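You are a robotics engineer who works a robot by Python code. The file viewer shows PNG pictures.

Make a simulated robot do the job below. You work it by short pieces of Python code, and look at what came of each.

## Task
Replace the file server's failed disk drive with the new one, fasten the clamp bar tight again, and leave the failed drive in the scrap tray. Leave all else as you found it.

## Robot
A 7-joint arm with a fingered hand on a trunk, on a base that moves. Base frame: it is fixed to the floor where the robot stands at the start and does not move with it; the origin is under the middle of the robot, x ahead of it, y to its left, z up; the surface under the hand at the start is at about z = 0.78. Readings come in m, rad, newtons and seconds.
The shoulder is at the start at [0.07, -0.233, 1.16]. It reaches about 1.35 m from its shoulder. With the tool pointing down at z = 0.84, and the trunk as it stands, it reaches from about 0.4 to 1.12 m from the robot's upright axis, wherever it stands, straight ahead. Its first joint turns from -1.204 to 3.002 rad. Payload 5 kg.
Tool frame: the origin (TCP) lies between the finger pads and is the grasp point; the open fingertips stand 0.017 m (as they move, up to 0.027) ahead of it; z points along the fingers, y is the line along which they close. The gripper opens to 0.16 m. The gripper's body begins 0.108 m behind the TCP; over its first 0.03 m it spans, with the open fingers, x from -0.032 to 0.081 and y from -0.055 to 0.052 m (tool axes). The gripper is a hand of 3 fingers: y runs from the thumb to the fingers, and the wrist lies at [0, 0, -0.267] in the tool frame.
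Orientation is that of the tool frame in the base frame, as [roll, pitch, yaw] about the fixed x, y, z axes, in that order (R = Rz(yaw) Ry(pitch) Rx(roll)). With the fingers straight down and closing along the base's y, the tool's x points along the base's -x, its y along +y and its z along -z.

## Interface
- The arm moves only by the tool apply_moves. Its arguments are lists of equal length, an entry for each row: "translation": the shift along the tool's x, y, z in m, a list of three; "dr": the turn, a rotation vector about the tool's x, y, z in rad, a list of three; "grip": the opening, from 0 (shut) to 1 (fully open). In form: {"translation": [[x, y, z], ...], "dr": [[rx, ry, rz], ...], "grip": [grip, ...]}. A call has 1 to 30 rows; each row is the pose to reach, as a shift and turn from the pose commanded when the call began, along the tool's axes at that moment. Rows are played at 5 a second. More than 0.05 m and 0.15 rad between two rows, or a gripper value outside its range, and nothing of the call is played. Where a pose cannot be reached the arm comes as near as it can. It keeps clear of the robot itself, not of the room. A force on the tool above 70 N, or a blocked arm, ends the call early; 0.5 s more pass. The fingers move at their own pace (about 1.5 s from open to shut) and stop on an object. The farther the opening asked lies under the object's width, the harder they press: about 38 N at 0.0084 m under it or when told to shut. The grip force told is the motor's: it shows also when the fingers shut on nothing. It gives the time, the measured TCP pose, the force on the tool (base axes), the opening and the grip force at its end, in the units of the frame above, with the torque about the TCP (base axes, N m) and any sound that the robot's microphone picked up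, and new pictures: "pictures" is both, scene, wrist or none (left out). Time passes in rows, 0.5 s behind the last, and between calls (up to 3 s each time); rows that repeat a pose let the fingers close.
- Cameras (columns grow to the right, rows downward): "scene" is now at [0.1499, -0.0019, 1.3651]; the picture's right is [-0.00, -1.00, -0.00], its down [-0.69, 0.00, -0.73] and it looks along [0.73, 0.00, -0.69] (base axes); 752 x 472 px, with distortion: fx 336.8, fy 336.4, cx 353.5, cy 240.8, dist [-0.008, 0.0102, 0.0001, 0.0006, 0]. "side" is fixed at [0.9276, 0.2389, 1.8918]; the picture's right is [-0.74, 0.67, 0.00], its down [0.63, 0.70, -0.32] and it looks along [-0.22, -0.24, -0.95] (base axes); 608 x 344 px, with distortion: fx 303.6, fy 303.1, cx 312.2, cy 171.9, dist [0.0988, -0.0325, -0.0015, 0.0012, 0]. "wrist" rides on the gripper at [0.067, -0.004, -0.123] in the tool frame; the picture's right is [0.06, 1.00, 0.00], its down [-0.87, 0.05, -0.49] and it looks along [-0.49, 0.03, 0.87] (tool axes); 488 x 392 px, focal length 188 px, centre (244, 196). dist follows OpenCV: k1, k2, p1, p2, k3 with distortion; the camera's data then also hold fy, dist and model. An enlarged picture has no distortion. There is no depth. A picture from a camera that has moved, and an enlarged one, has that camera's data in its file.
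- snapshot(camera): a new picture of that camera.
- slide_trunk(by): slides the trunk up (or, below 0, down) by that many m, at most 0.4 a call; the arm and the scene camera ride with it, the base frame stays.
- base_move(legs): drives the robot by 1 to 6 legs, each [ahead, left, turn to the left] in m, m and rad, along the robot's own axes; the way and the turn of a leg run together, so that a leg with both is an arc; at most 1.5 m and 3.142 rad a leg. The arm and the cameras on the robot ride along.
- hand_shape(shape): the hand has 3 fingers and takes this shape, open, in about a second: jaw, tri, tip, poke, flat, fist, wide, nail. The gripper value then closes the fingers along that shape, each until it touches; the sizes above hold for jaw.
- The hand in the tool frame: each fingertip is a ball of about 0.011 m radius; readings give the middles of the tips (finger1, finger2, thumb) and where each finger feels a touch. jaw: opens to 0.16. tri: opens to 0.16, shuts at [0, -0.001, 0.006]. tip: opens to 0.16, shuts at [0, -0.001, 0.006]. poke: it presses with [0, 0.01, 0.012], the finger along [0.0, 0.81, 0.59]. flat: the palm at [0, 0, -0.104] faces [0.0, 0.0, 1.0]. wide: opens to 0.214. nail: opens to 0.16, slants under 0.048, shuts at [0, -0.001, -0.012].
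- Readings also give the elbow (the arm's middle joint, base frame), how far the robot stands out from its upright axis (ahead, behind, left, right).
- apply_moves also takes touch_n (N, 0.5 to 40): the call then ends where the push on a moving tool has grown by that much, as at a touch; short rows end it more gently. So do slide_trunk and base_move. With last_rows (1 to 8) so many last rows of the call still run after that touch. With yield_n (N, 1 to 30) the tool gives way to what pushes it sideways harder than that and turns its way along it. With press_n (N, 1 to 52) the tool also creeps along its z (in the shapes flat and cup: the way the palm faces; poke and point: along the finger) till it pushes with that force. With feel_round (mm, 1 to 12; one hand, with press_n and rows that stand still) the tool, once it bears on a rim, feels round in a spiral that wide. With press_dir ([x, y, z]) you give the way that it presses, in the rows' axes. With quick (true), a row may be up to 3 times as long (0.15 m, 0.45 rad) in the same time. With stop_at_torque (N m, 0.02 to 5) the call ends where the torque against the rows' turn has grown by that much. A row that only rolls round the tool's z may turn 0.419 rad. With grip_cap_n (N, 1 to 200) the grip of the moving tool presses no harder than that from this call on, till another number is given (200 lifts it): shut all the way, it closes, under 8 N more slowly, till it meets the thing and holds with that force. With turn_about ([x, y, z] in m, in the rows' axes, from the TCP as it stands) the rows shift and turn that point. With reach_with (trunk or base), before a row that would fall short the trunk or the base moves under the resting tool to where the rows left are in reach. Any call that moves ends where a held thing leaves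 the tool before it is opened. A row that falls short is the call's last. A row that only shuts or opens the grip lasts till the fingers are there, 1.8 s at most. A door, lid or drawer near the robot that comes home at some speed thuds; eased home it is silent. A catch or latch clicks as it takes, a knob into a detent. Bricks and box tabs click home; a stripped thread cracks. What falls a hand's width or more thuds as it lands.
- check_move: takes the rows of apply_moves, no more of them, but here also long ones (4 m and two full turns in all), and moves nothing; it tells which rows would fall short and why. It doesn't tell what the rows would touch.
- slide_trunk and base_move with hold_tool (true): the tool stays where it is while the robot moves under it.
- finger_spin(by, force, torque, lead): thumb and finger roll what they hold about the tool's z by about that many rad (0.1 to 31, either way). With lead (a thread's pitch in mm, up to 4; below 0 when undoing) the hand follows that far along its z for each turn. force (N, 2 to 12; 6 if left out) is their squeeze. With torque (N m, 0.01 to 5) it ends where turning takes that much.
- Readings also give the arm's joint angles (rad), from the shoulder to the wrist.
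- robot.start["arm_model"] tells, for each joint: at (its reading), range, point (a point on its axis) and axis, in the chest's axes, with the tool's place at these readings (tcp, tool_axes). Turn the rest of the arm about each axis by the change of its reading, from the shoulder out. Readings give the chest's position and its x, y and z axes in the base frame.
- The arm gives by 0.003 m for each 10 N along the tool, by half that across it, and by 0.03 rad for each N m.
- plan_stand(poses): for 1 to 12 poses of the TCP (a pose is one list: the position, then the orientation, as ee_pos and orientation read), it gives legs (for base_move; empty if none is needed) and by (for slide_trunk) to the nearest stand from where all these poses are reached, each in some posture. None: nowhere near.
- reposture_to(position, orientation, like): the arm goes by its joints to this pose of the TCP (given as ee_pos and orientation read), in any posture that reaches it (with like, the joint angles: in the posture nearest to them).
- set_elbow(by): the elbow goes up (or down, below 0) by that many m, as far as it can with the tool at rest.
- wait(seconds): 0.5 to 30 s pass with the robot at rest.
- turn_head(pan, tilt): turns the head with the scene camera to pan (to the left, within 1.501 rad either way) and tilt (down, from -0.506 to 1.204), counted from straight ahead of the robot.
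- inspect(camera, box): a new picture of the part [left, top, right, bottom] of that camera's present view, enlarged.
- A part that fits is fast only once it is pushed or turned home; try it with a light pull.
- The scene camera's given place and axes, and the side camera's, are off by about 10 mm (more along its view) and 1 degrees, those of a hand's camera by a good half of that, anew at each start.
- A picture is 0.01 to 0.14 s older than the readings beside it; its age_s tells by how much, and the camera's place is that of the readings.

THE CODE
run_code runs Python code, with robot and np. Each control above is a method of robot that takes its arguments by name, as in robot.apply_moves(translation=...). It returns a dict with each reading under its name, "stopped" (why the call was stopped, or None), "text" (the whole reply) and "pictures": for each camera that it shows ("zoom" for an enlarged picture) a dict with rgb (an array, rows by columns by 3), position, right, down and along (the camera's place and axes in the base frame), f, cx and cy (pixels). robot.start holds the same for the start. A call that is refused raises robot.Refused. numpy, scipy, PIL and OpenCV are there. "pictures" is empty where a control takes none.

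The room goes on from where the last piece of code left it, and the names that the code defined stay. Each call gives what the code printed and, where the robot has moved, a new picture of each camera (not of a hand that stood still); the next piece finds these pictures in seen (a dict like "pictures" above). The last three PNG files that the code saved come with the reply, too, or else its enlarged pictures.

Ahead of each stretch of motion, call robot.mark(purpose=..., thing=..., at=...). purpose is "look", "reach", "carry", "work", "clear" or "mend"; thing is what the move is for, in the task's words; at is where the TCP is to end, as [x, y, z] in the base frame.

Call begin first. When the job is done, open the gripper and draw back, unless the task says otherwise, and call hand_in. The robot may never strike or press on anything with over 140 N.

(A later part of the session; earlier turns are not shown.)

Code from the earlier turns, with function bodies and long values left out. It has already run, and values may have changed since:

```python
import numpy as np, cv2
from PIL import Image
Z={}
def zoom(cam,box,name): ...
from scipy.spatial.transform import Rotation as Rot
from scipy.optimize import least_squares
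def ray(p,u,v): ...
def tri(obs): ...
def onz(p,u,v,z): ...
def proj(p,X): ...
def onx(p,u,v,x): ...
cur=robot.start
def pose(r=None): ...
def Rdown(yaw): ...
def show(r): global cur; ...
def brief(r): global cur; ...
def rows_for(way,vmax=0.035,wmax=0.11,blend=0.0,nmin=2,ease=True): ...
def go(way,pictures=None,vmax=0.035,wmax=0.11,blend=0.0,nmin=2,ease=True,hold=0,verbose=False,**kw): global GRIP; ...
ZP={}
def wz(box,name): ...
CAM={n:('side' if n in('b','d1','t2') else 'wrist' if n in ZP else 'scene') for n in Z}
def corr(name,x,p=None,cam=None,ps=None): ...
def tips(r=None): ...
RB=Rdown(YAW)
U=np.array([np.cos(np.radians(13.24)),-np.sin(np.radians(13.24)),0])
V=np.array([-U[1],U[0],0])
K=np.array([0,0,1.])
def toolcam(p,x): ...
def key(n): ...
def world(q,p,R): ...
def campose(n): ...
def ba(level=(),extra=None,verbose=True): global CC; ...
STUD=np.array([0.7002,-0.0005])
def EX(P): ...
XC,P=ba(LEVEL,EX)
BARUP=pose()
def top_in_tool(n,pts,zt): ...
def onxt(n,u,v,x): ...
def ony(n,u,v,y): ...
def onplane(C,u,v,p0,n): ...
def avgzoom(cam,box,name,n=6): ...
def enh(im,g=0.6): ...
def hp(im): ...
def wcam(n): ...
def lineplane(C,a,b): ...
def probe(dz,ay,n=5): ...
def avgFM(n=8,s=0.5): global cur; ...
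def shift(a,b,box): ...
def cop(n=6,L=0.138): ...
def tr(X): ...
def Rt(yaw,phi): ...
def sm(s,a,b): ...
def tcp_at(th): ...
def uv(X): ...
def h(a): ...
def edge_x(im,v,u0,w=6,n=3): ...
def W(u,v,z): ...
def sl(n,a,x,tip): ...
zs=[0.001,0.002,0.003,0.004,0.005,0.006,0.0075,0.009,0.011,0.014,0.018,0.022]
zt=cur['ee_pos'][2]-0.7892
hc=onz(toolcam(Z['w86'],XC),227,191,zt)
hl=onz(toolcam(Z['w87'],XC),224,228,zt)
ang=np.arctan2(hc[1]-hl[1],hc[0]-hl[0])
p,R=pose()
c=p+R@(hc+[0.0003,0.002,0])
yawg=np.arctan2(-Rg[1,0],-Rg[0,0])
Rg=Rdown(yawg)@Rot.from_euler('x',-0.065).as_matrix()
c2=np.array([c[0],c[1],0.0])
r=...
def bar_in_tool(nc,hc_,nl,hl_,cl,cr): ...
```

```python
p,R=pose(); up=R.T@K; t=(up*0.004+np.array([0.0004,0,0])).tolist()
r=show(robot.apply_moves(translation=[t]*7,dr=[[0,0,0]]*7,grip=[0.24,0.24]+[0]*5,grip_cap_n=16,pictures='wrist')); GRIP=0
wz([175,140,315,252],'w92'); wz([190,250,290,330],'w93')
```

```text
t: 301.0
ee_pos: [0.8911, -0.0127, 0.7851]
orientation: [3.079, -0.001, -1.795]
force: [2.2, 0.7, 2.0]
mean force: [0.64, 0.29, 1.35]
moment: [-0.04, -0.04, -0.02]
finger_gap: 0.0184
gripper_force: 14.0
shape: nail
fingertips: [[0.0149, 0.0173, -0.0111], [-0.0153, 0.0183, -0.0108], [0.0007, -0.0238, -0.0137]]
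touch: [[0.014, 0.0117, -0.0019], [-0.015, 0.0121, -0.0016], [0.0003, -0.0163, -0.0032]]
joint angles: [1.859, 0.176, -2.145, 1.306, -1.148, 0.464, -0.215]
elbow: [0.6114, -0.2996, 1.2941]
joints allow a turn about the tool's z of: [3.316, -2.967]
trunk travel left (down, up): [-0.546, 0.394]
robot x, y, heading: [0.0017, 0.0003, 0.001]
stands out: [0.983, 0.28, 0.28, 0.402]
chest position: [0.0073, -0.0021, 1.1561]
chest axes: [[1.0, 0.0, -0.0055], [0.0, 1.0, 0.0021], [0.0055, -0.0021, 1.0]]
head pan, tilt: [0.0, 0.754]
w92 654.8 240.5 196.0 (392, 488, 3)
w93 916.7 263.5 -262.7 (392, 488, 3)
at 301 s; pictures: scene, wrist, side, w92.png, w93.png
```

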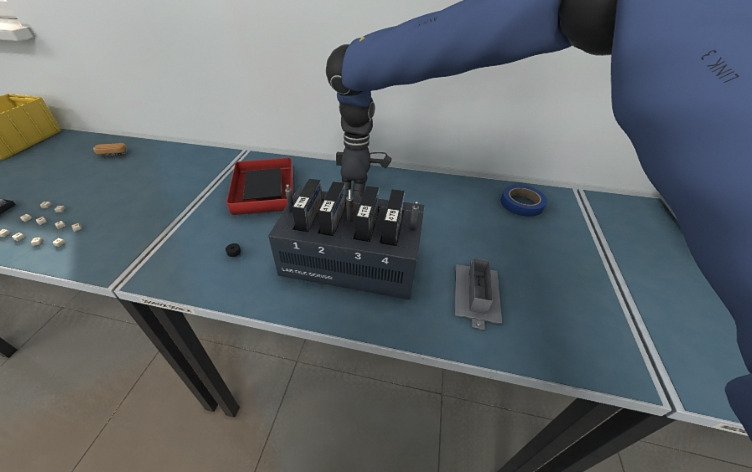

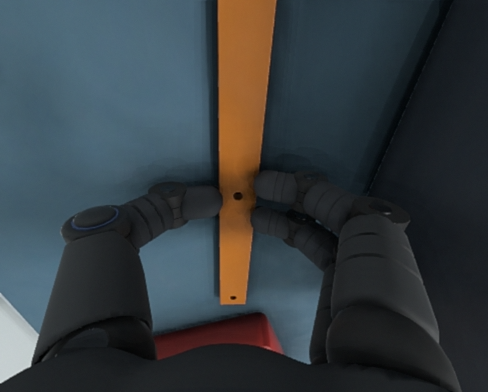

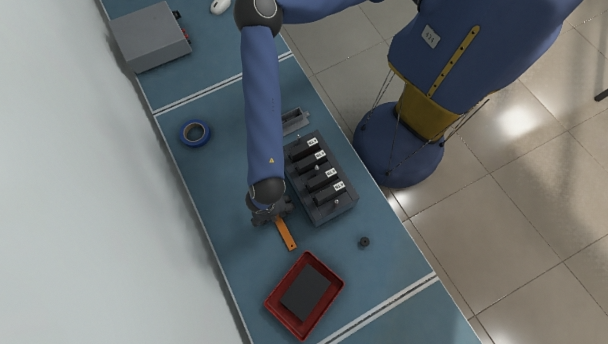

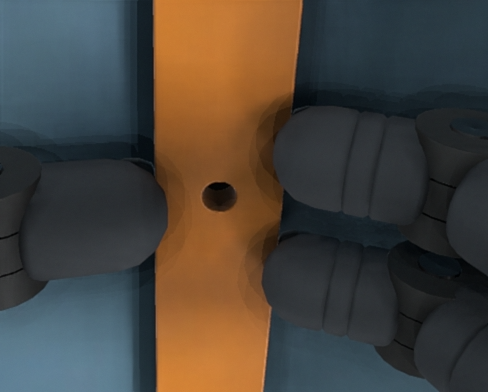

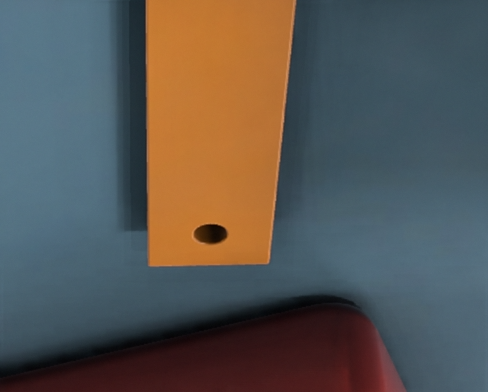

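```python
bar_in_tool('w92',(219.5,197),'w93',(210,234.5),(148,266),(270,263))
robot.mark(purpose='carry',thing='clamp bar',at=[STUD[0],STUD[1],0.964])
p,R=pose(); up=R.T@K
zs=[0.0005,0.0015,0.003,0.005,0.008,0.012,0.017,0.022]
r=show(robot.apply_moves(translation=[(up*z).tolist() for z in zs],dr=[[0,0,0]]*len(zs),grip=[0]*len(zs),grip_cap_n=16,pictures='wrist'))
wz([175,140,315,252],'w94'); wz([190,250,290,330],'w95')
if not r['stopped']:
    r=brief(robot.wait(seconds=2)); print(r['fingertips'],r.get('touch')); wz([175,140,315,252],'w96'); wz([190,250,290,330],'w97')
    print('lift',shift(Z['w92']['rgb'],Z['w94']['rgb'],(195,175,245,220)),shift(Z['w93']['rgb'],Z['w95']['rgb'],(182,215,240,254)))
    print('creep',shift(Z['w94']['rgb'],Z['w96']['rgb'],(195,172,245,220)),shift(Z['w95']['rgb'],Z['w97']['rgb'],(182,210,240,254)))
```

```text
bar in tool [ 0.0002 -0.0025 -0.005   0.0675  0.0018 -0.0038] res 0.86
t: 303.1
ee_pos: [0.8915, -0.0124, 0.8073]
orientation: [3.075, 0.004, -1.79]
force: [0.6, 1.6, -1.0]
moment: [-0.02, 0.02, 0.02]
finger_gap: 0.0167
gripper_force: 16.2
shape: nail
fingertips: [[0.0149, 0.0173, -0.0111], [-0.0153, 0.0183, -0.0108], [0.0008, -0.0237, -0.0118]]
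touch: [[0.0147, 0.0119, -0.0021], [-0.0153, 0.0123, -0.0019], [0.0, -0.016, -0.0025]]
joint angles: [1.88, 0.182, -2.135, 1.311, -1.166, 0.482, -0.225]
elbow: [0.6096, -0.3038, 1.3091]
joints allow a turn about the tool's z of: [3.316, -2.967]
trunk travel left (down, up): [-0.546, 0.394]
robot x, y, heading: [0.0017, 0.0003, 0.001]
stands out: [0.983, 0.28, 0.28, 0.405]
chest position: [0.0074, -0.0022, 1.1561]
chest axes: [[1.0, 0.0, -0.0056], [0.0, 1.0, 0.0022], [0.0056, -0.0022, 1.0]]
head pan, tilt: [0.0, 0.754]
w94 654.8 240.5 196.0 (392, 488, 3)
w95 916.7 263.5 -262.7 (392, 488, 3)
t 305.1 pos [0.8916, -0.0121, 0.8074] ori [3.075, 0.004, -1.79] F [0.2, 0.0, -0.6] M [0.0, 0.03, -0.04] gap 0.0167 gf 16.2 stop None
[[0.0149, 0.0173, -0.0111], [-0.0153, 0.0183, -0.0108], [0.0008, -0.0237, -0.0118]] [[0.0152, 0.0127, -0.0011], [-0.0147, 0.0122, -0.0017], [-0.0006, -0.0166, -0.0021]]
w96 654.8 240.5 196.0 (392, 488, 3)
w97 916.7 263.5 -262.7 (392, 488, 3)
lift (np.float64(-0.47), np.float64(-1.7), 0.968) (np.float64(-0.94), np.float64(-3.92), 0.993)
creep (np.float64(-0.01), np.float64(0.0), 0.999) (np.float64(-0.0), np.float64(-0.0), 1.0)
at 305 s; pictures: scene, wrist, side, w95.png, w96.png, w97.png
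```

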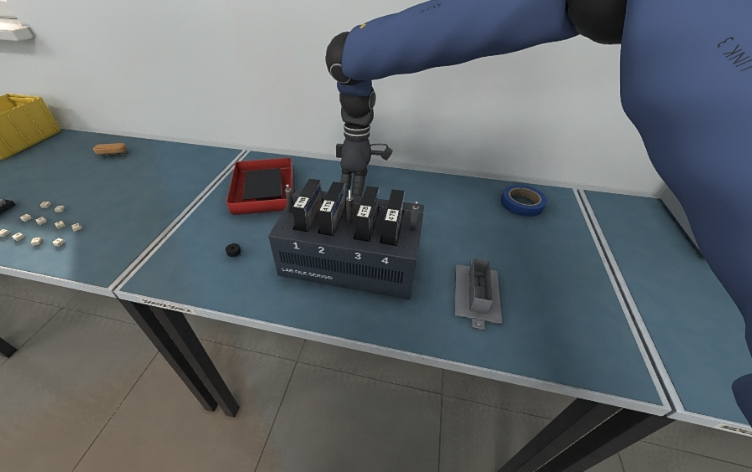

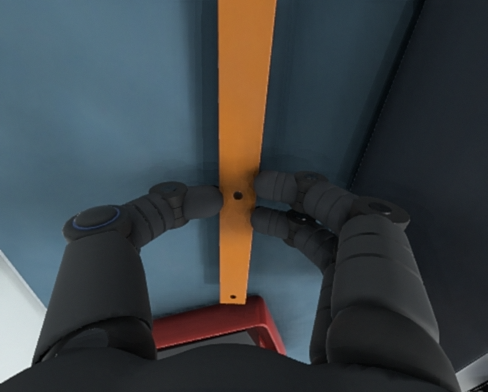

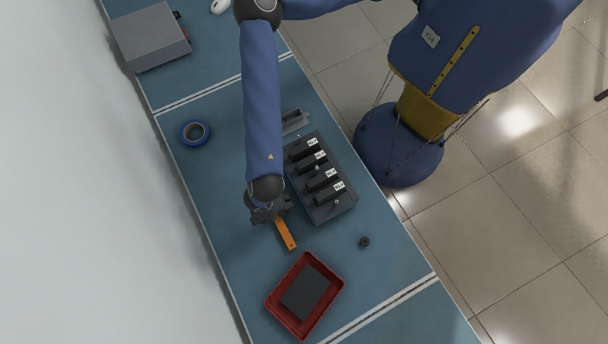

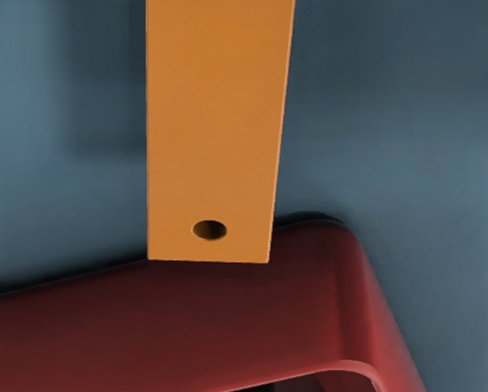

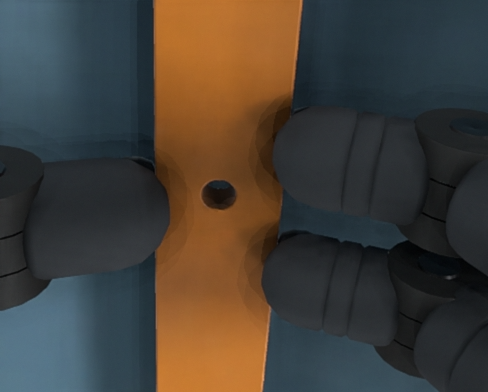

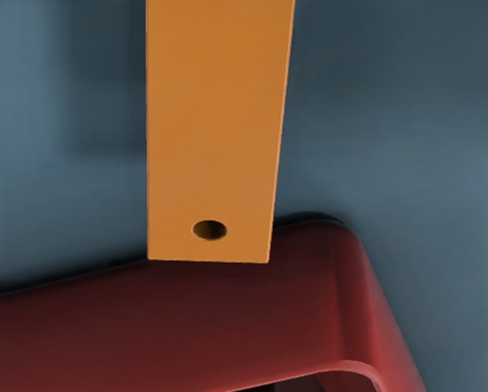

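```python
qb=bar_in_tool('w96',(219,195),'w97',(209.3,230.3),(148,259.5),(269,263))
Rbt=Rot.from_euler('xyz',qb[3:]).as_matrix()
def tool_for(pb,Rb,q=None):
    q=qb if q is None else q; Rq=Rot.from_euler('xyz',q[3:]).as_matrix(); R=Rb@Rq.T; return pb-R@q[:3],R
# where the bar was when it came off, from the same measuring method
q0=bar_in_tool('w20',(235,213.5),'w21',(228,272),(169,301),(285,304)); pb0=BARUP[0]+BARUP[1]@q0[:3]; Rb0=BARUP[1]@Rot.from_euler('xyz',q0[3:]).as_matrix(); print(pb0,uv(pb0),Rb0[:,0]@U)
pT,RT_=tool_for(np.array([0.7000,-0.0003,1.0025]),RB); print(pT)
p,R=pose()
way=[(np.array([p[0],p[1],0.93]),RT_,0),(W(0.15,0.02,0.995),RT_,0),(W(0.06,0.005,1.005),RT_,0),(pT,RT_,0)]
rows=rows_for(way,blend=1.2,vmax=0.018); c=robot.check_move(**rows); print(len(rows['grip']),c['text'].split('\n')[0])
r=go(way,blend=1.2,vmax=0.018,hold=2,pictures='wrist',verbose=True)
wz([175,140,315,252],'w98'); wz([190,250,290,330],'w99'); avgzoom('scene',[270,150,440,256],'s36',2)
print('slip',shift(Z['w96']['rgb'],Z['w98']['rgb'],(195,172,245,220)),shift(Z['w97']['rgb'],Z['w99']['rgb'],(182,210,240,254)))
Image.fromarray(np.vstack([Z['s12']['rgb'][:330],Z['s36']['rgb'][:330]])).resize((1128,990),Image.LANCZOS).save('e1.png')
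```

```text
bar in tool [ 0.0001 -0.0026 -0.0039  0.014   0.0005 -0.0034] res 0.56
bar in tool [ 0.0001  0.0008  0.0041  0.0158 -0.0004 -0.0073] res 0.75
[ 0.7    -0.0004  1.0025] [ 0.0001 -0.0004  1.0025] 0.006221094671981706
[0.6974 0.0004 0.9986]
22 every row is in reach
t: 309.9
ee_pos: [0.6949, 0.0009, 0.997]
orientation: [3.125, 0.001, -1.806]
force: [0.3, -0.2, -0.2]
mean force: [-0.14, 0.03, -0.9]
moment: [-0.01, 0.01, 0.02]
finger_gap: 0.0167
gripper_force: 15.8
shape: nail
fingertips: [[0.015, 0.0193, -0.0106], [-0.0152, 0.0186, -0.011], [0.0002, -0.0234, -0.013]]
touch: [[0.0155, 0.0118, -0.0025], [-0.0154, 0.0121, -0.0025], [-0.0002, -0.0158, -0.0004]]
joint angles: [2.185, 0.339, -1.969, 1.871, -1.227, 0.51, 0.169]
elbow: [0.5223, -0.3887, 1.4587]
joints allow a turn about the tool's z of: [2.793, -3.316]
trunk travel left (down, up): [-0.546, 0.394]
robot x, y, heading: [0.0017, 0.0003, 0.001]
stands out: [0.785, 0.28, 0.28, 0.476]
chest position: [0.0053, -0.0029, 1.1567]
chest axes: [[1.0, 0.0, -0.0046], [0.0, 1.0, 0.0025], [0.0046, -0.0025, 1.0]]
head pan, tilt: [0.0, 0.754]
w98 654.8 240.5 196.0 (392, 488, 3)
w99 916.7 263.5 -262.7 (392, 488, 3)
slip (np.float64(0.64), np.float64(0.46), 0.979) (np.float64(0.82), np.float64(0.04), 0.998)
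at 310 s; pictures: scene, wrist, side, w98.png, w99.png, e1.png
```

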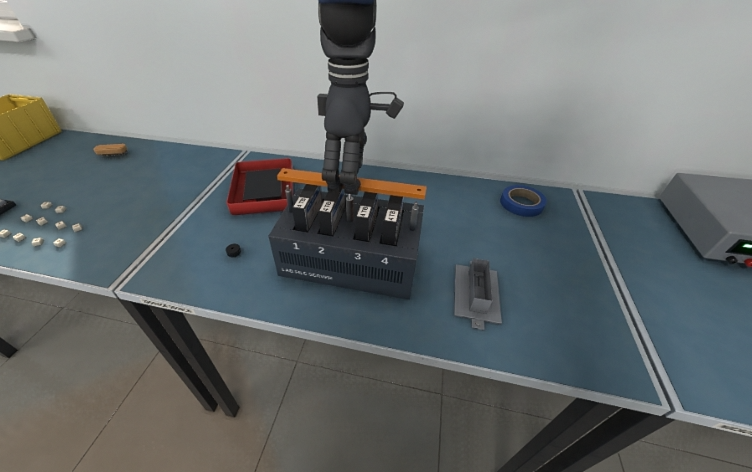

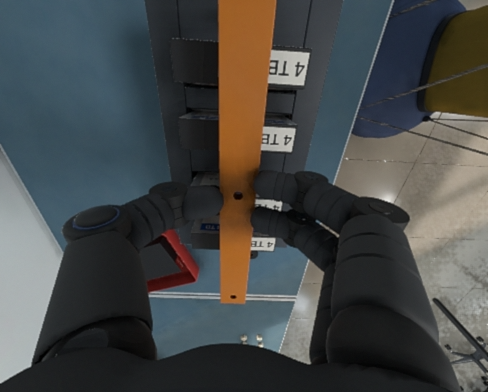

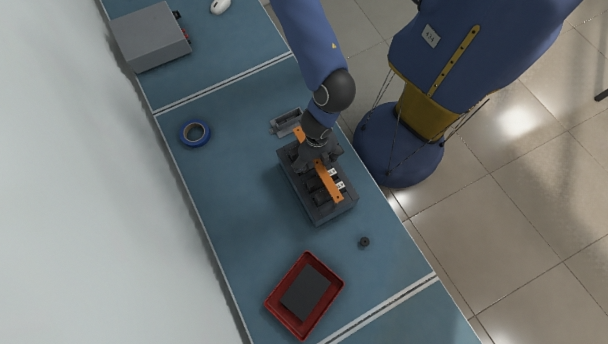

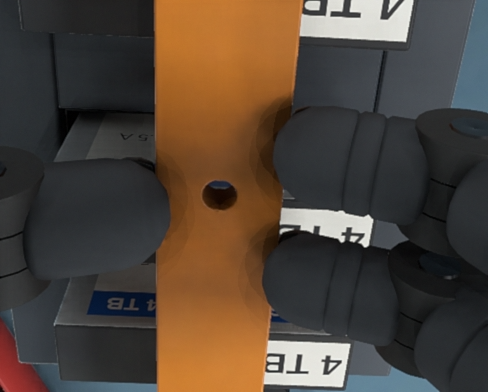

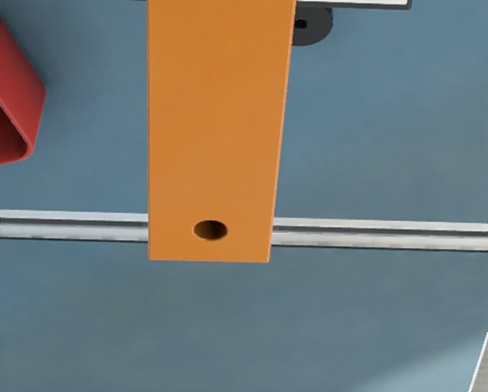

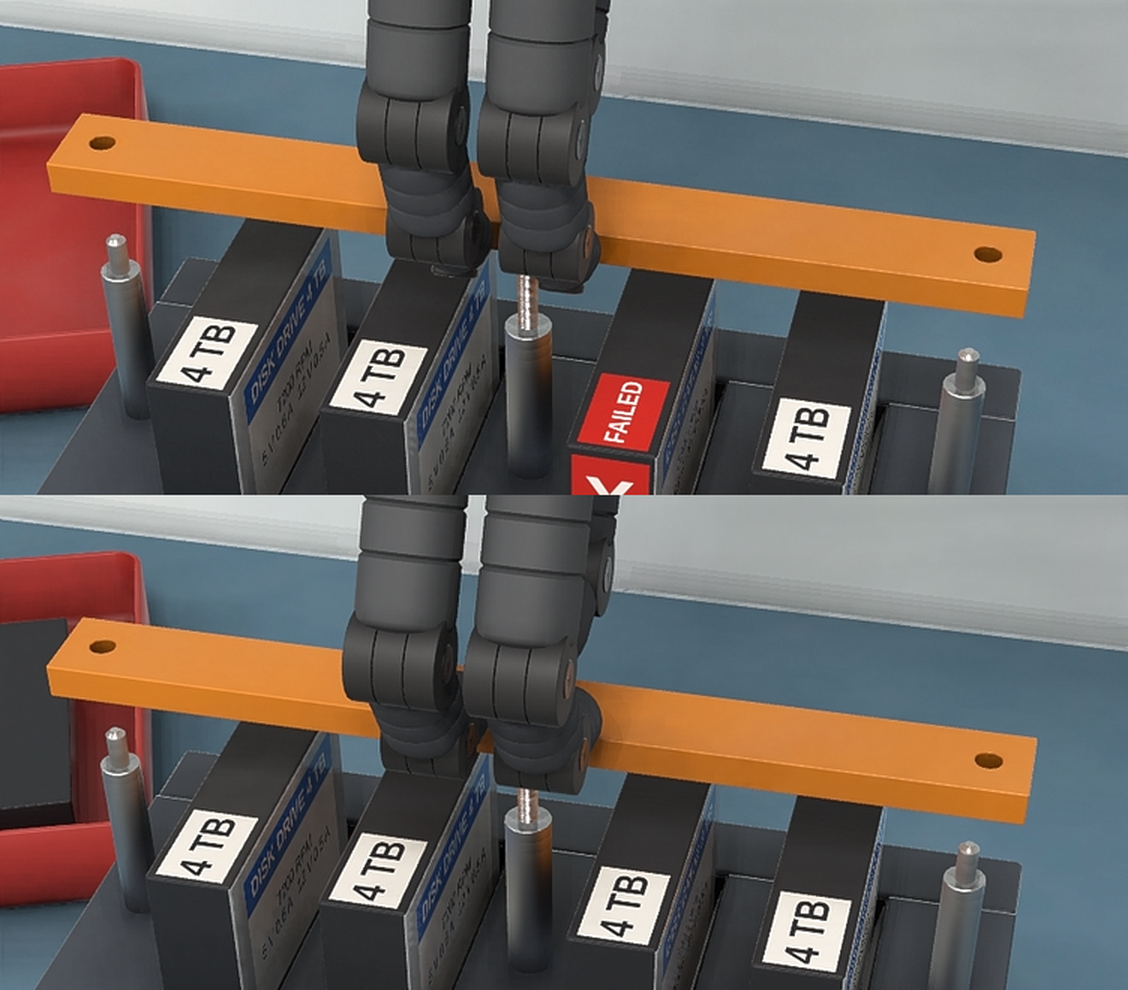

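```python
avgzoom('wrist',[160,20,330,156],'w100',3); avgzoom('wrist',[180,205,290,293],'w101',3)
Image.fromarray(enh(Z['w100']['avg'])).resize((976,784),Image.LANCZOS).save('e1.png'); Image.fromarray(enh(Z['w101']['avg'])).resize((976,784),Image.LANCZOS).save('e2.png')
A,B=Z['s12']['rgb'],Z['s36']['rgb']
print('pinL',shift(A,B,(60,150,98,200)),'pinR',shift(A,B,(620,228,665,280)),'post',shift(A,B,(332,200,372,250)))
print('holeL',shift(A,B,(50,83,88,108)),'holeR',shift(A,B,(640,158,678,183)))
```

```text
pinL (np.float64(-0.15), np.float64(-1.0), 0.902) pinR (np.float64(0.2), np.float64(-1.05), 0.967) post (np.float64(-0.05), np.float64(-1.02), 0.978)
holeL (np.float64(0.15), np.float64(5.75), 0.979) holeR (np.float64(0.43), np.float64(7.39), 0.959)
at 310 s; pictures: e1.png, e2.png
```

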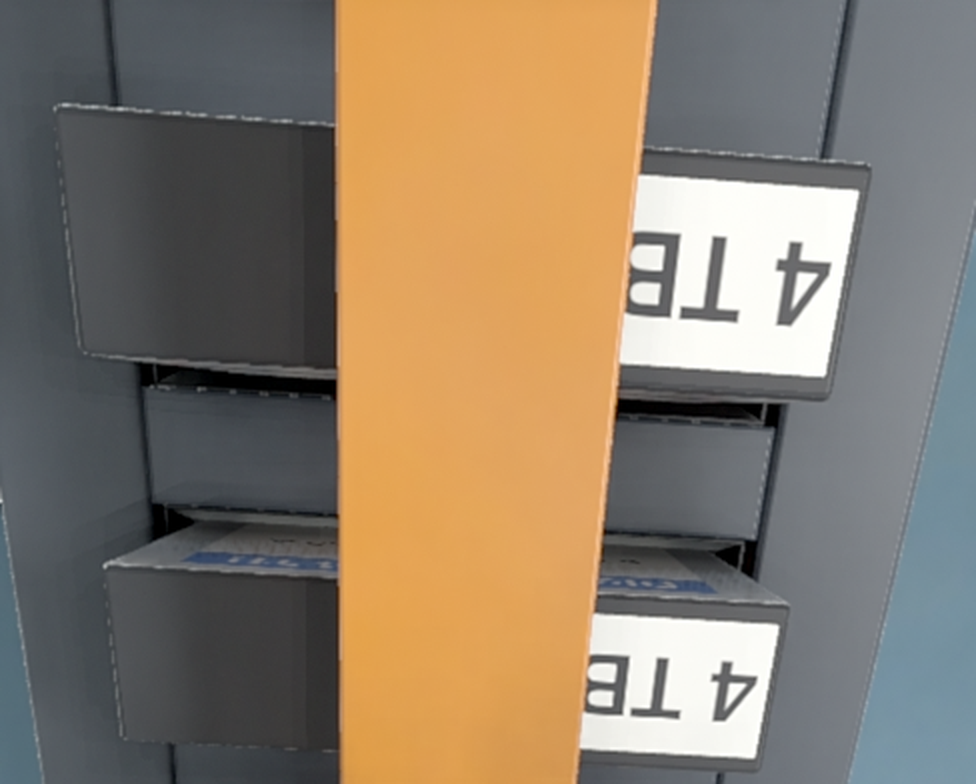

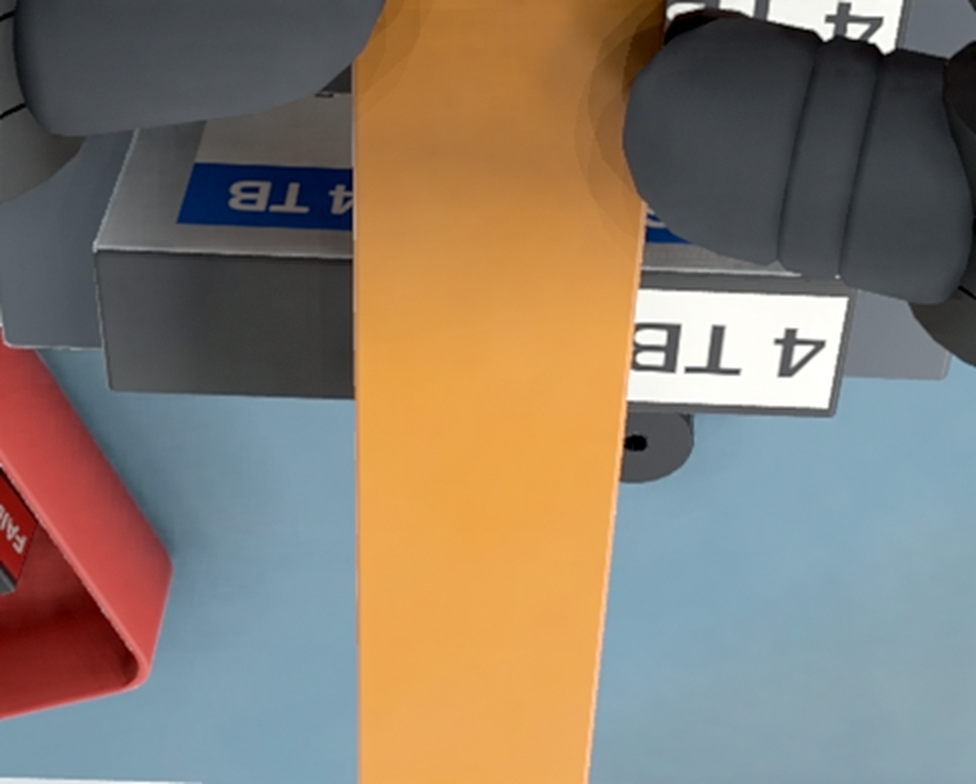

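```python
p,R=pose()
def wc(n): return world(toolcam(Z[n],XC),p,R)
d4=[uv(onz(wc('w100'),*h(a),0.9577)) for a in[(56,104),(872,164),(829,401),(81,355)]]
d3=[uv(onz(wc('w100'),*h(a),0.9577)) for a in[(104,564),(791,605),(764,771),(121,738)]]
d1=[uv(onz(wc('w101'),*h(a),0.9577)) for a in[(95,248),(858,276),(835,415),(109,390)]]
for nm,d in(('d4',d4),('d3',d3),('d1',d1)): d=np.array(d); print(nm,d.mean(0),'len',(d[0,0]+d[3,0]-d[1,0]-d[2,0])/2)
pb=p+R@qb[:3]; zb=pb[2]
print('bar centre',uv(pb),'left hole',uv(onz(wc('w99'),210,230.3,zb)))
for n,a,b in(('w100',(336,0),(657,0)),('w100',(341,784),(578,784)),('w101',(355,300),(634,300)),('w101',(359,784),(588,784))):
    e1,e2=uv(onz(wc(n),*h(a),zb)),uv(onz(wc(n),*h(b),zb)); print('bar line',(e1+e2)/2,e1[0]-e2[0])
# reference: the bar seated on its pins against drive 4 (picture w10) 
p0,R0=ZP['w10']; C0=world(toolcam(Z['w10'],XC),p0,R0)
print('ref d4',np.mean([uv(onz(C0,*a,0.9577)) for a in[(24,50),(472,86),(443,217),(36,187)]],0),'ref bar',(uv(onz(C0,184,100,0.9684))+uv(onz(C0,315,100,0.9684)))/2)
p0,R0=ZP['w9']; C0=world(toolcam(Z['w9'],XC),p0,R0)
print('ref d1',np.mean([uv(onz(C0,*a,0.9577)) for a in[(17,184),(374,202),(362,267),(24,248)]],0),'ref bar',(uv(onz(C0,141,230,0.9684))+uv(onz(C0,248,230,0.9684)))/2, 'hole',uv(onz(C0,186,351.5,0.9684)))
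Cs=corr('s36',XC); Cr=corr('s12',XC,cam='scene')
for nm,a,s_ in(('L',(68,95.5),(0.15,5.75)),('R',(659,170),(0.43,7.39))):
    print(nm,'ref',uv(onz(Cr,*a,1.0025)),'now',uv(onz(Cs,a[0]+s_[0],a[1]+s_[1],zb)))
print('pins ref/now',uv(onz(Cr,78,160,0.97)),uv(onz(Cs,78-0.15,159,0.97)),uv(onz(Cr,645,236,0.97)),uv(onz(Cs,645.2,235,0.97)))
```

```text
d4 [-0.0002 -0.0867  0.9577] len 0.10056230946563414
d3 [-0.0004 -0.0351  0.9577] len 0.10119355990817178
d1 [-0.0003  0.0884  0.9577] len 0.10036010152497493
bar centre [-0.0025 -0.0004  1.0009] left hole [-0.0024  0.1278  1.0009]
bar line [-0.0027 -0.1017  1.0009] 0.027930154788612147
bar line [-0.0027 -0.0315  1.0009] 0.02819162180452156
bar line [-0.0024  0.0429  1.0009] 0.027577348506694334
bar line [-0.0026  0.1208  1.0009] 0.027887627183523132
ref d4 [ 0.0007 -0.0887  0.9577] ref bar [ 0.0005 -0.0944  0.9684]
ref d1 [0.0007 0.0845 0.9577] ref bar [0.0009 0.0754 0.9684] hole [0.0009 0.1249 0.9684]
L ref [0.0002 0.1269 1.0025] now [-0.0027  0.1258  1.0009]
R ref [-0.0002 -0.1292  1.0025] now [-0.0039 -0.1298  1.0009]
pins ref/now [-0.0011  0.1265  0.97  ] [-0.0012  0.1265  0.97  ] [-0.0016 -0.1276  0.97  ] [-0.0017 -0.1276  0.97  ]
at 310 s; pictures: none, as the robot has not moved
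```

```python
p,R=pose(); d=0.0026*U+0.001*V; Rn=Rot.from_euler('z',0.001).as_matrix()@R
r=go([(p+d-0.004*K,Rn,0),(p+d-0.017*K,Rn,0)],vmax=0.002,ease=False,touch_n=2.5,hold=1,pictures='wrist',verbose=True)
wz([175,140,315,252],'w102'); wz([190,250,290,330],'w103'); avgzoom('scene',[270,150,440,256],'s37',2)
print('slip',shift(Z['w98']['rgb'],Z['w102']['rgb'],(195,172,245,220)),shift(Z['w99']['rgb'],Z['w103']['rgb'],(182,210,240,254)))
Image.fromarray(Z['s37']['rgb'][:330]).resize((1504,660),Image.LANCZOS).save('e1.png')
```

```text
t: 312.3
ee_pos: [0.6982, -0.0, 0.9834]
orientation: [3.125, 0.001, -1.806]
force: [-1.1, 0.8, -1.4]
moment: [0.0, 0.02, 0.04]
finger_gap: 0.0173
gripper_force: 16.3
shape: nail
fingertips: [[0.015, 0.0193, -0.0106], [-0.0152, 0.0186, -0.011], [0.0002, -0.0234, -0.013]]
touch: [[0.0143, 0.0116, -0.0021], [-0.0154, 0.0123, -0.0017], [-0.0001, -0.0163, -0.0014]]
joint angles: [2.166, 0.337, -1.974, 1.868, -1.222, 0.492, 0.168]
elbow: [0.5286, -0.3856, 1.4488]
joints allow a turn about the tool's z of: [2.793, -3.316]
trunk travel left (down, up): [-0.547, 0.393]
robot x, y, heading: [0.0017, 0.0003, 0.001]
stands out: [0.789, 0.28, 0.28, 0.475]
chest position: [0.0053, -0.0029, 1.1567]
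chest axes: [[1.0, 0.0, -0.0046], [0.0, 1.0, 0.0025], [0.0046, -0.0025, 1.0]]
head pan, tilt: [0.0, 0.754]
stopped in row 10: the force on the tool changed by as much as was asked; the commanded pose now lies on the row's line, as far along as the tool got
w102 654.8 240.5 196.0 (392, 488, 3)
w103 916.7 263.5 -262.7 (392, 488, 3)
slip (np.float64(0.47), np.float64(-0.09), 0.983) (np.float64(0.35), np.float64(0.03), 0.997)
at 312 s; pictures: scene, wrist, side, w102.png, w103.png, e1.png
```

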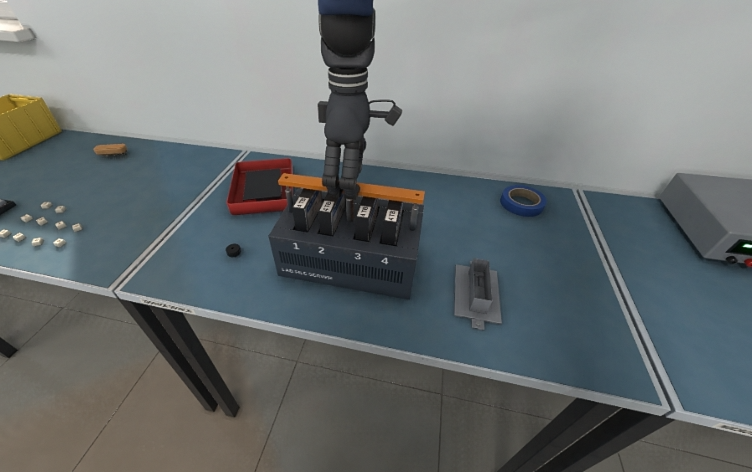

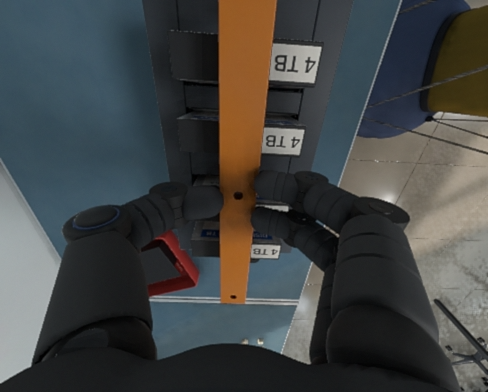

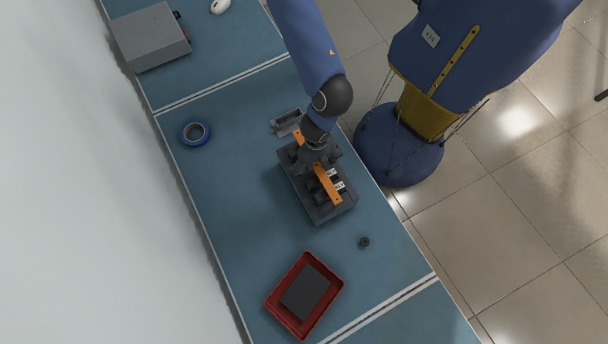

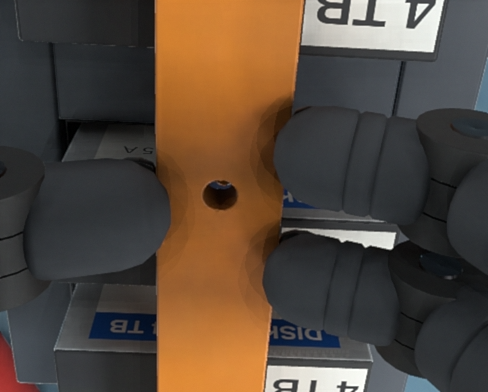

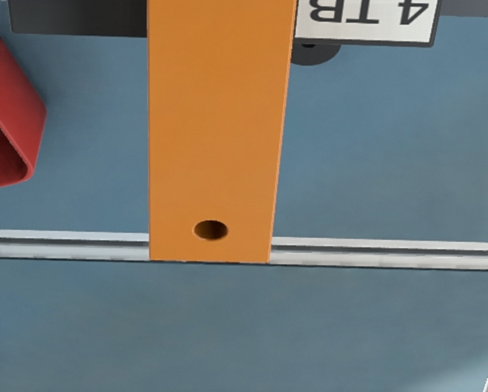

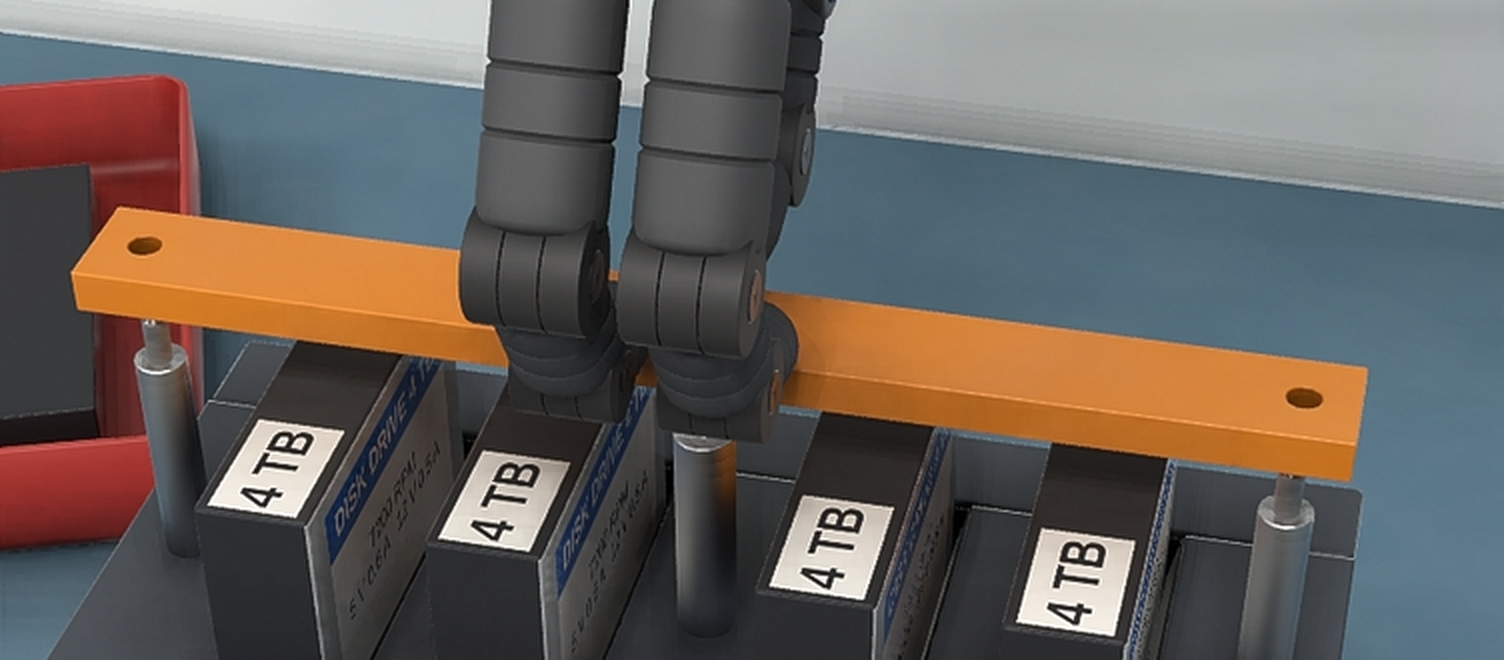

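```python
p,R=pose(); pb=p+R@qb[:3]; zb=pb[2]; print('bar',uv(pb))
Cs=corr('s37',XC); Cr=corr('s12',XC,cam='scene')
print('holes',uv(onz(Cs,*h((144.5,245.5)),zb)),uv(onz(Cs,*h((1304,398)),zb)))
print('shoulders',uv(onz(Cs,*h((161,359)),0.9584)),uv(onz(Cs,*h((1287,513)),0.9584)))
print('d4',np.mean([uv(onz(wc('w102'),*a,0.9577)) for a in[(17,42),(437,61)]],0),'d1',np.mean([uv(onz(wc('w103'),*a,0.9577)) for a in[(12,33),(435,47)]],0))
print('left hole',uv(onz(wc('w103'),210.5,230.3,zb)))
r=robot.wait(seconds=1); cur=r; print(r['mean force'],r['moment'])
```

```text
bar [ 0.0009 -0.0005  0.9873]
holes [0.0014 0.1278 0.9873] [ 0.0001 -0.128   0.9873]
shoulders [-0.0004  0.1274  0.9584] [-0.0011 -0.128   0.9584]
d4 [ 0.     -0.0237  0.9577] d1 [-0.0006  0.0996  0.9577]
left hole [0.0009 0.1277 0.9873]
[-0.89, -0.18, -1.08] [-0.02, -0.02, -0.05]
at 313 s; pictures: scene, wrist, side
```

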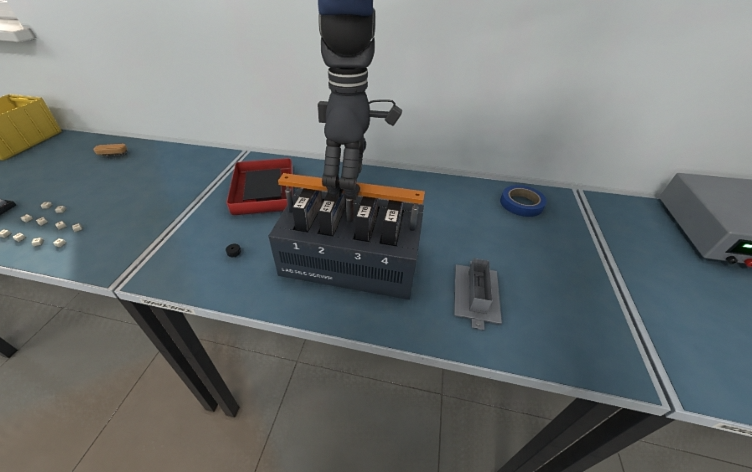

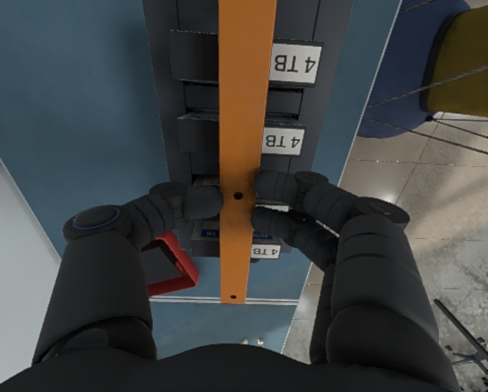

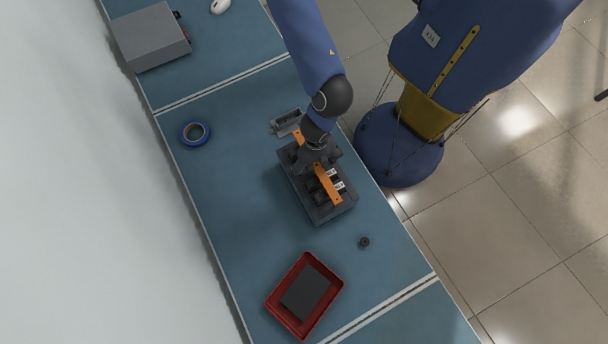

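```python
p,R=pose(); d=-0.0011*U
r=go([(p+d-0.002*K,R,0),(np.r_[(p+d)[:2],0.960],R,0)],vmax=0.0015,ease=False,touch_n=4.5,pictures='wrist',verbose=True)
wz([175,140,315,252],'w104'); wz([190,250,290,330],'w105'); avgzoom('scene',[270,150,440,256],'s38',2)
Image.fromarray(Z['s38']['rgb'][:330]).resize((1504,660),Image.LANCZOS).save('e1.png')
```

```text
t: 316.8
ee_pos: [0.6974, 0.0004, 0.9637]
orientation: [3.125, 0.001, -1.806]
force: [0.5, 0.1, -0.3]
moment: [-0.05, 0.0, -0.03]
finger_gap: 0.0173
gripper_force: 16.2
shape: nail
fingertips: [[0.015, 0.0193, -0.0106], [-0.0152, 0.0186, -0.011], [0.0002, -0.0234, -0.013]]
touch: [[0.015, 0.0115, -0.0018], [-0.0158, 0.0126, -0.0016], [0.0002, -0.016, -0.0018]]
joint angles: [2.142, 0.337, -1.977, 1.876, -1.211, 0.463, 0.176]
elbow: [0.5327, -0.3855, 1.4377]
joints allow a turn about the tool's z of: [2.793, -3.316]
trunk travel left (down, up): [-0.547, 0.393]
robot x, y, heading: [0.0017, 0.0003, 0.001]
stands out: [0.789, 0.28, 0.28, 0.475]
chest position: [0.0053, -0.0029, 1.1567]
chest axes: [[1.0, 0.0, -0.0046], [0.0, 1.0, 0.0025], [0.0046, -0.0025, 1.0]]
head pan, tilt: [0.0, 0.754]
stopped in row 15: the force on the tool changed by as much as was asked; the commanded pose now lies on the row's line, as far along as the tool got
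w104 654.8 240.5 196.0 (392, 488, 3)
w105 916.7 263.5 -262.7 (392, 488, 3)
at 317 s; pictures: scene, wrist, side, w104.png, w105.png, e1.png
```

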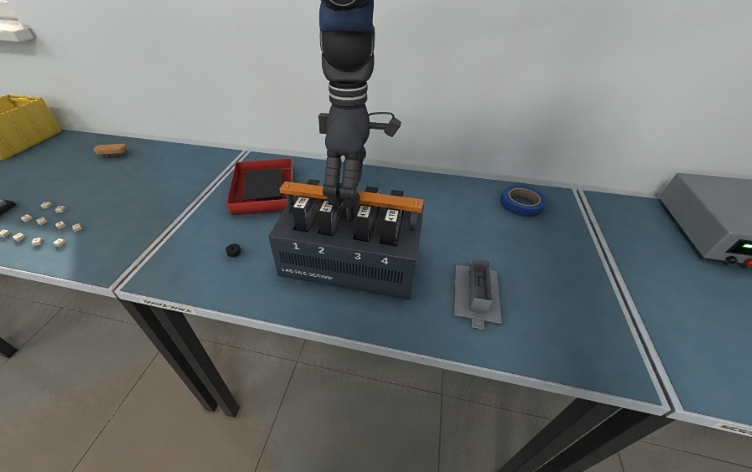

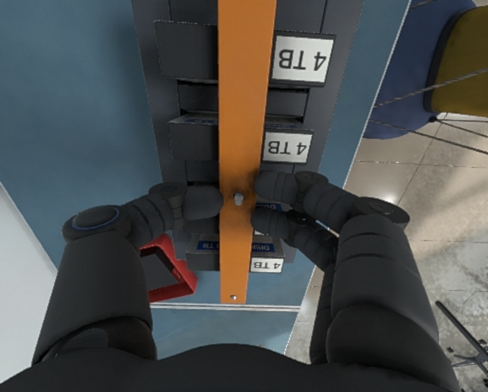

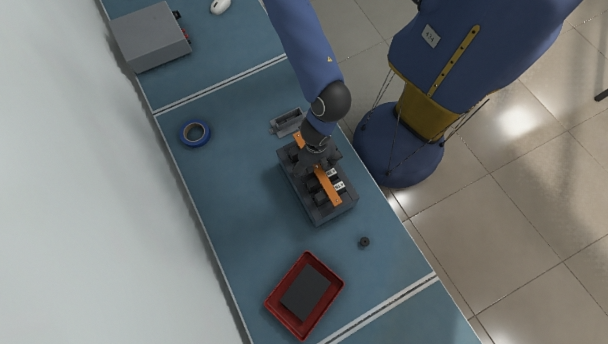

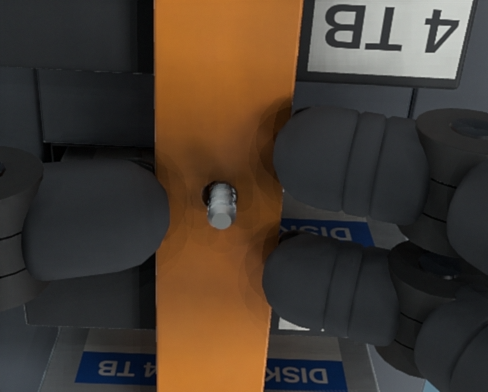

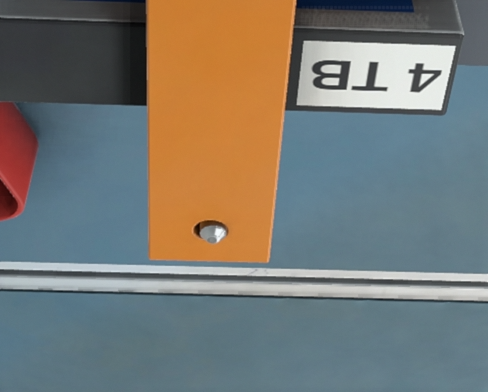

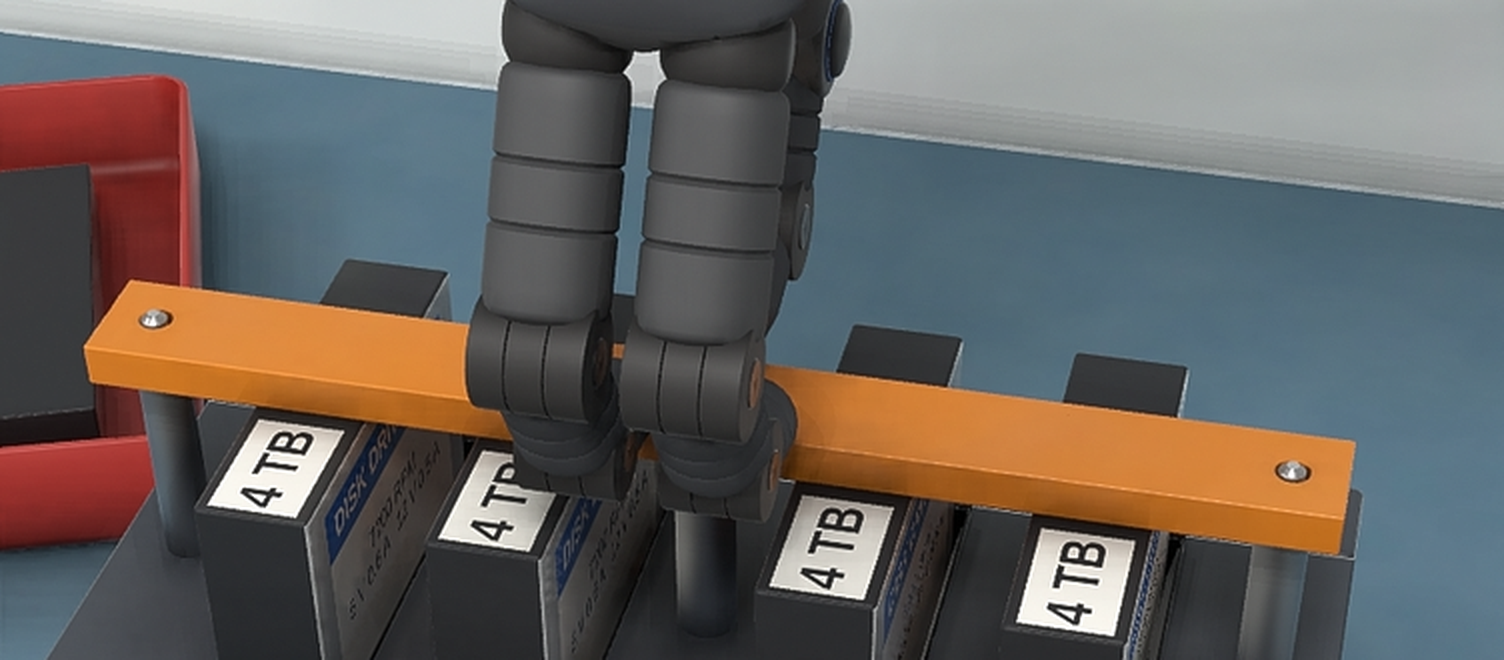

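```python
robot.mark(purpose='clear',thing='clamp bar',at=[0.697,0.0,1.02])
r=brief(robot.apply_moves(translation=[[0,0,0]]*3,dr=[[0,0,0]]*3,grip=[0.26]*3)); GRIP=0.26
NT=np.array([0.7222,0.2741])
robot.mark(purpose='reach',thing='clamp bar nut',at=[NT[0],NT[1],0.802])
p,R=pose()
if not r['stopped']:
    way=[(p+0.055*K,RB,0.28),([0.716,0.20,1.03],RB,0.6),([NT[0],NT[1]+0.002,0.985],RB,0.85),([NT[0],NT[1],0.87],RB,1.0)]
    r=go(way,blend=0.9,hold=1)
    if not r['stopped']:
        r=brief(robot.hand_shape(shape='tip')); GRIP=1.0
        wz([190,100,300,188],'w106'); zoom('scene',[270,165,440,271],'s39')
```

```text
t 318.4 pos [0.6979, 0.0015, 0.9646] ori [3.125, 0.001, -1.806] F [0.9, -0.5, 0.1] M [-0.01, -0.01, 0.02] gap 0.0383 gf 0.0 stop None
t 322.1 pos [0.7211, 0.2744, 0.8698] ori [3.138, -0.002, -1.8] F [-0.4, -0.3, -0.1] M [-0.01, 0.01, 0.01] gap 0.1602 gf 0.1 stop None
t 323.0 pos [0.7213, 0.2745, 0.87] ori [3.138, -0.002, -1.8] F [0.1, -0.3, 0.5] M [-0.01, 0.0, 0.01] gap 0.1593 gf 0.0 stop None
w106 833.4 239.6 426.7 (392, 488, 3)
s39 1488.5 369.4 336.7 (472, 752, 3)
at 323 s; pictures: scene, wrist, side, w106.png, s39.png
```

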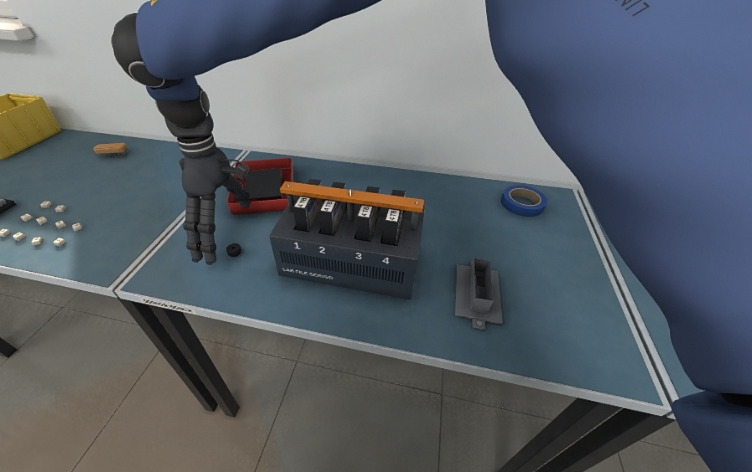

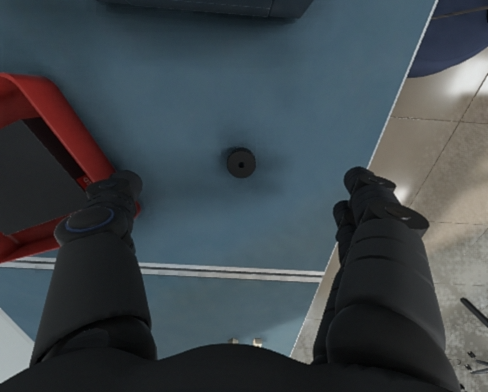

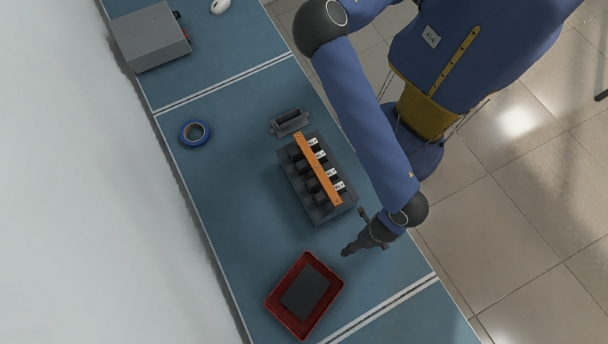

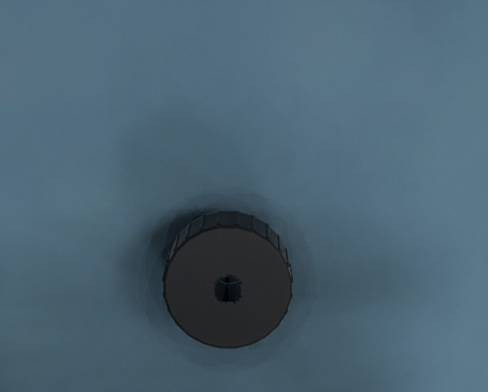

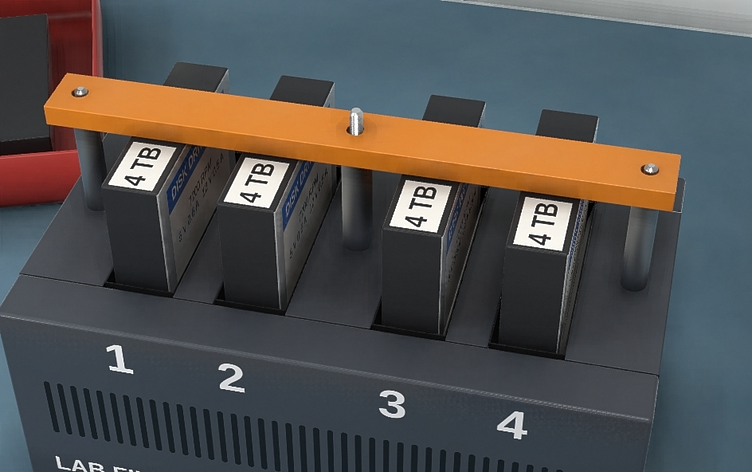

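```python
CAM['w106']='wrist'; n_=onz(wcam('w106'),228,288,0.802); print(n_)
n_=(n_+np.r_[NT,0.802])/2
r=go([(np.r_[n_[:2],0.835],RB,0.4),(np.r_[n_[:2],0.8025],RB,0.29)],vmax=0.007,hold=1,pictures='wrist',verbose=True)
wz([175,130,315,242],'w107')
```

```text
[0.7227 0.2737 0.802 ]
t: 325.9
ee_pos: [0.7246, 0.2731, 0.8046]
orientation: [-3.137, 0.0, -1.807]
force: [0.0, -0.7, -0.2]
moment: [0.03, -0.01, 0.03]
finger_gap: 0.0474
gripper_force: 0.1
shape: tip
fingertips: [[0.0146, 0.0331, 0.0057], [-0.0148, 0.0323, 0.0063], [0.0001, -0.0353, 0.0036]]
joint angles: [1.918, -0.161, -2.039, 1.452, -1.087, 0.393, 0.297]
elbow: [0.5914, -0.1098, 1.325]
joints allow a turn about the tool's z of: [2.793, -2.618]
trunk travel left (down, up): [-0.547, 0.393]
robot x, y, heading: [0.0017, 0.0003, 0.001]
stands out: [0.809, 0.28, 0.32, 0.313]
chest position: [0.0055, 0.0004, 1.157]
chest axes: [[1.0, 0.0, -0.0049], [0.0, 1.0, 0.0004], [0.0049, -0.0004, 1.0]]
head pan, tilt: [0.0, 0.754]
w107 654.8 240.5 230.9 (392, 488, 3)
at 326 s; pictures: scene, wrist, side, w107.png
```

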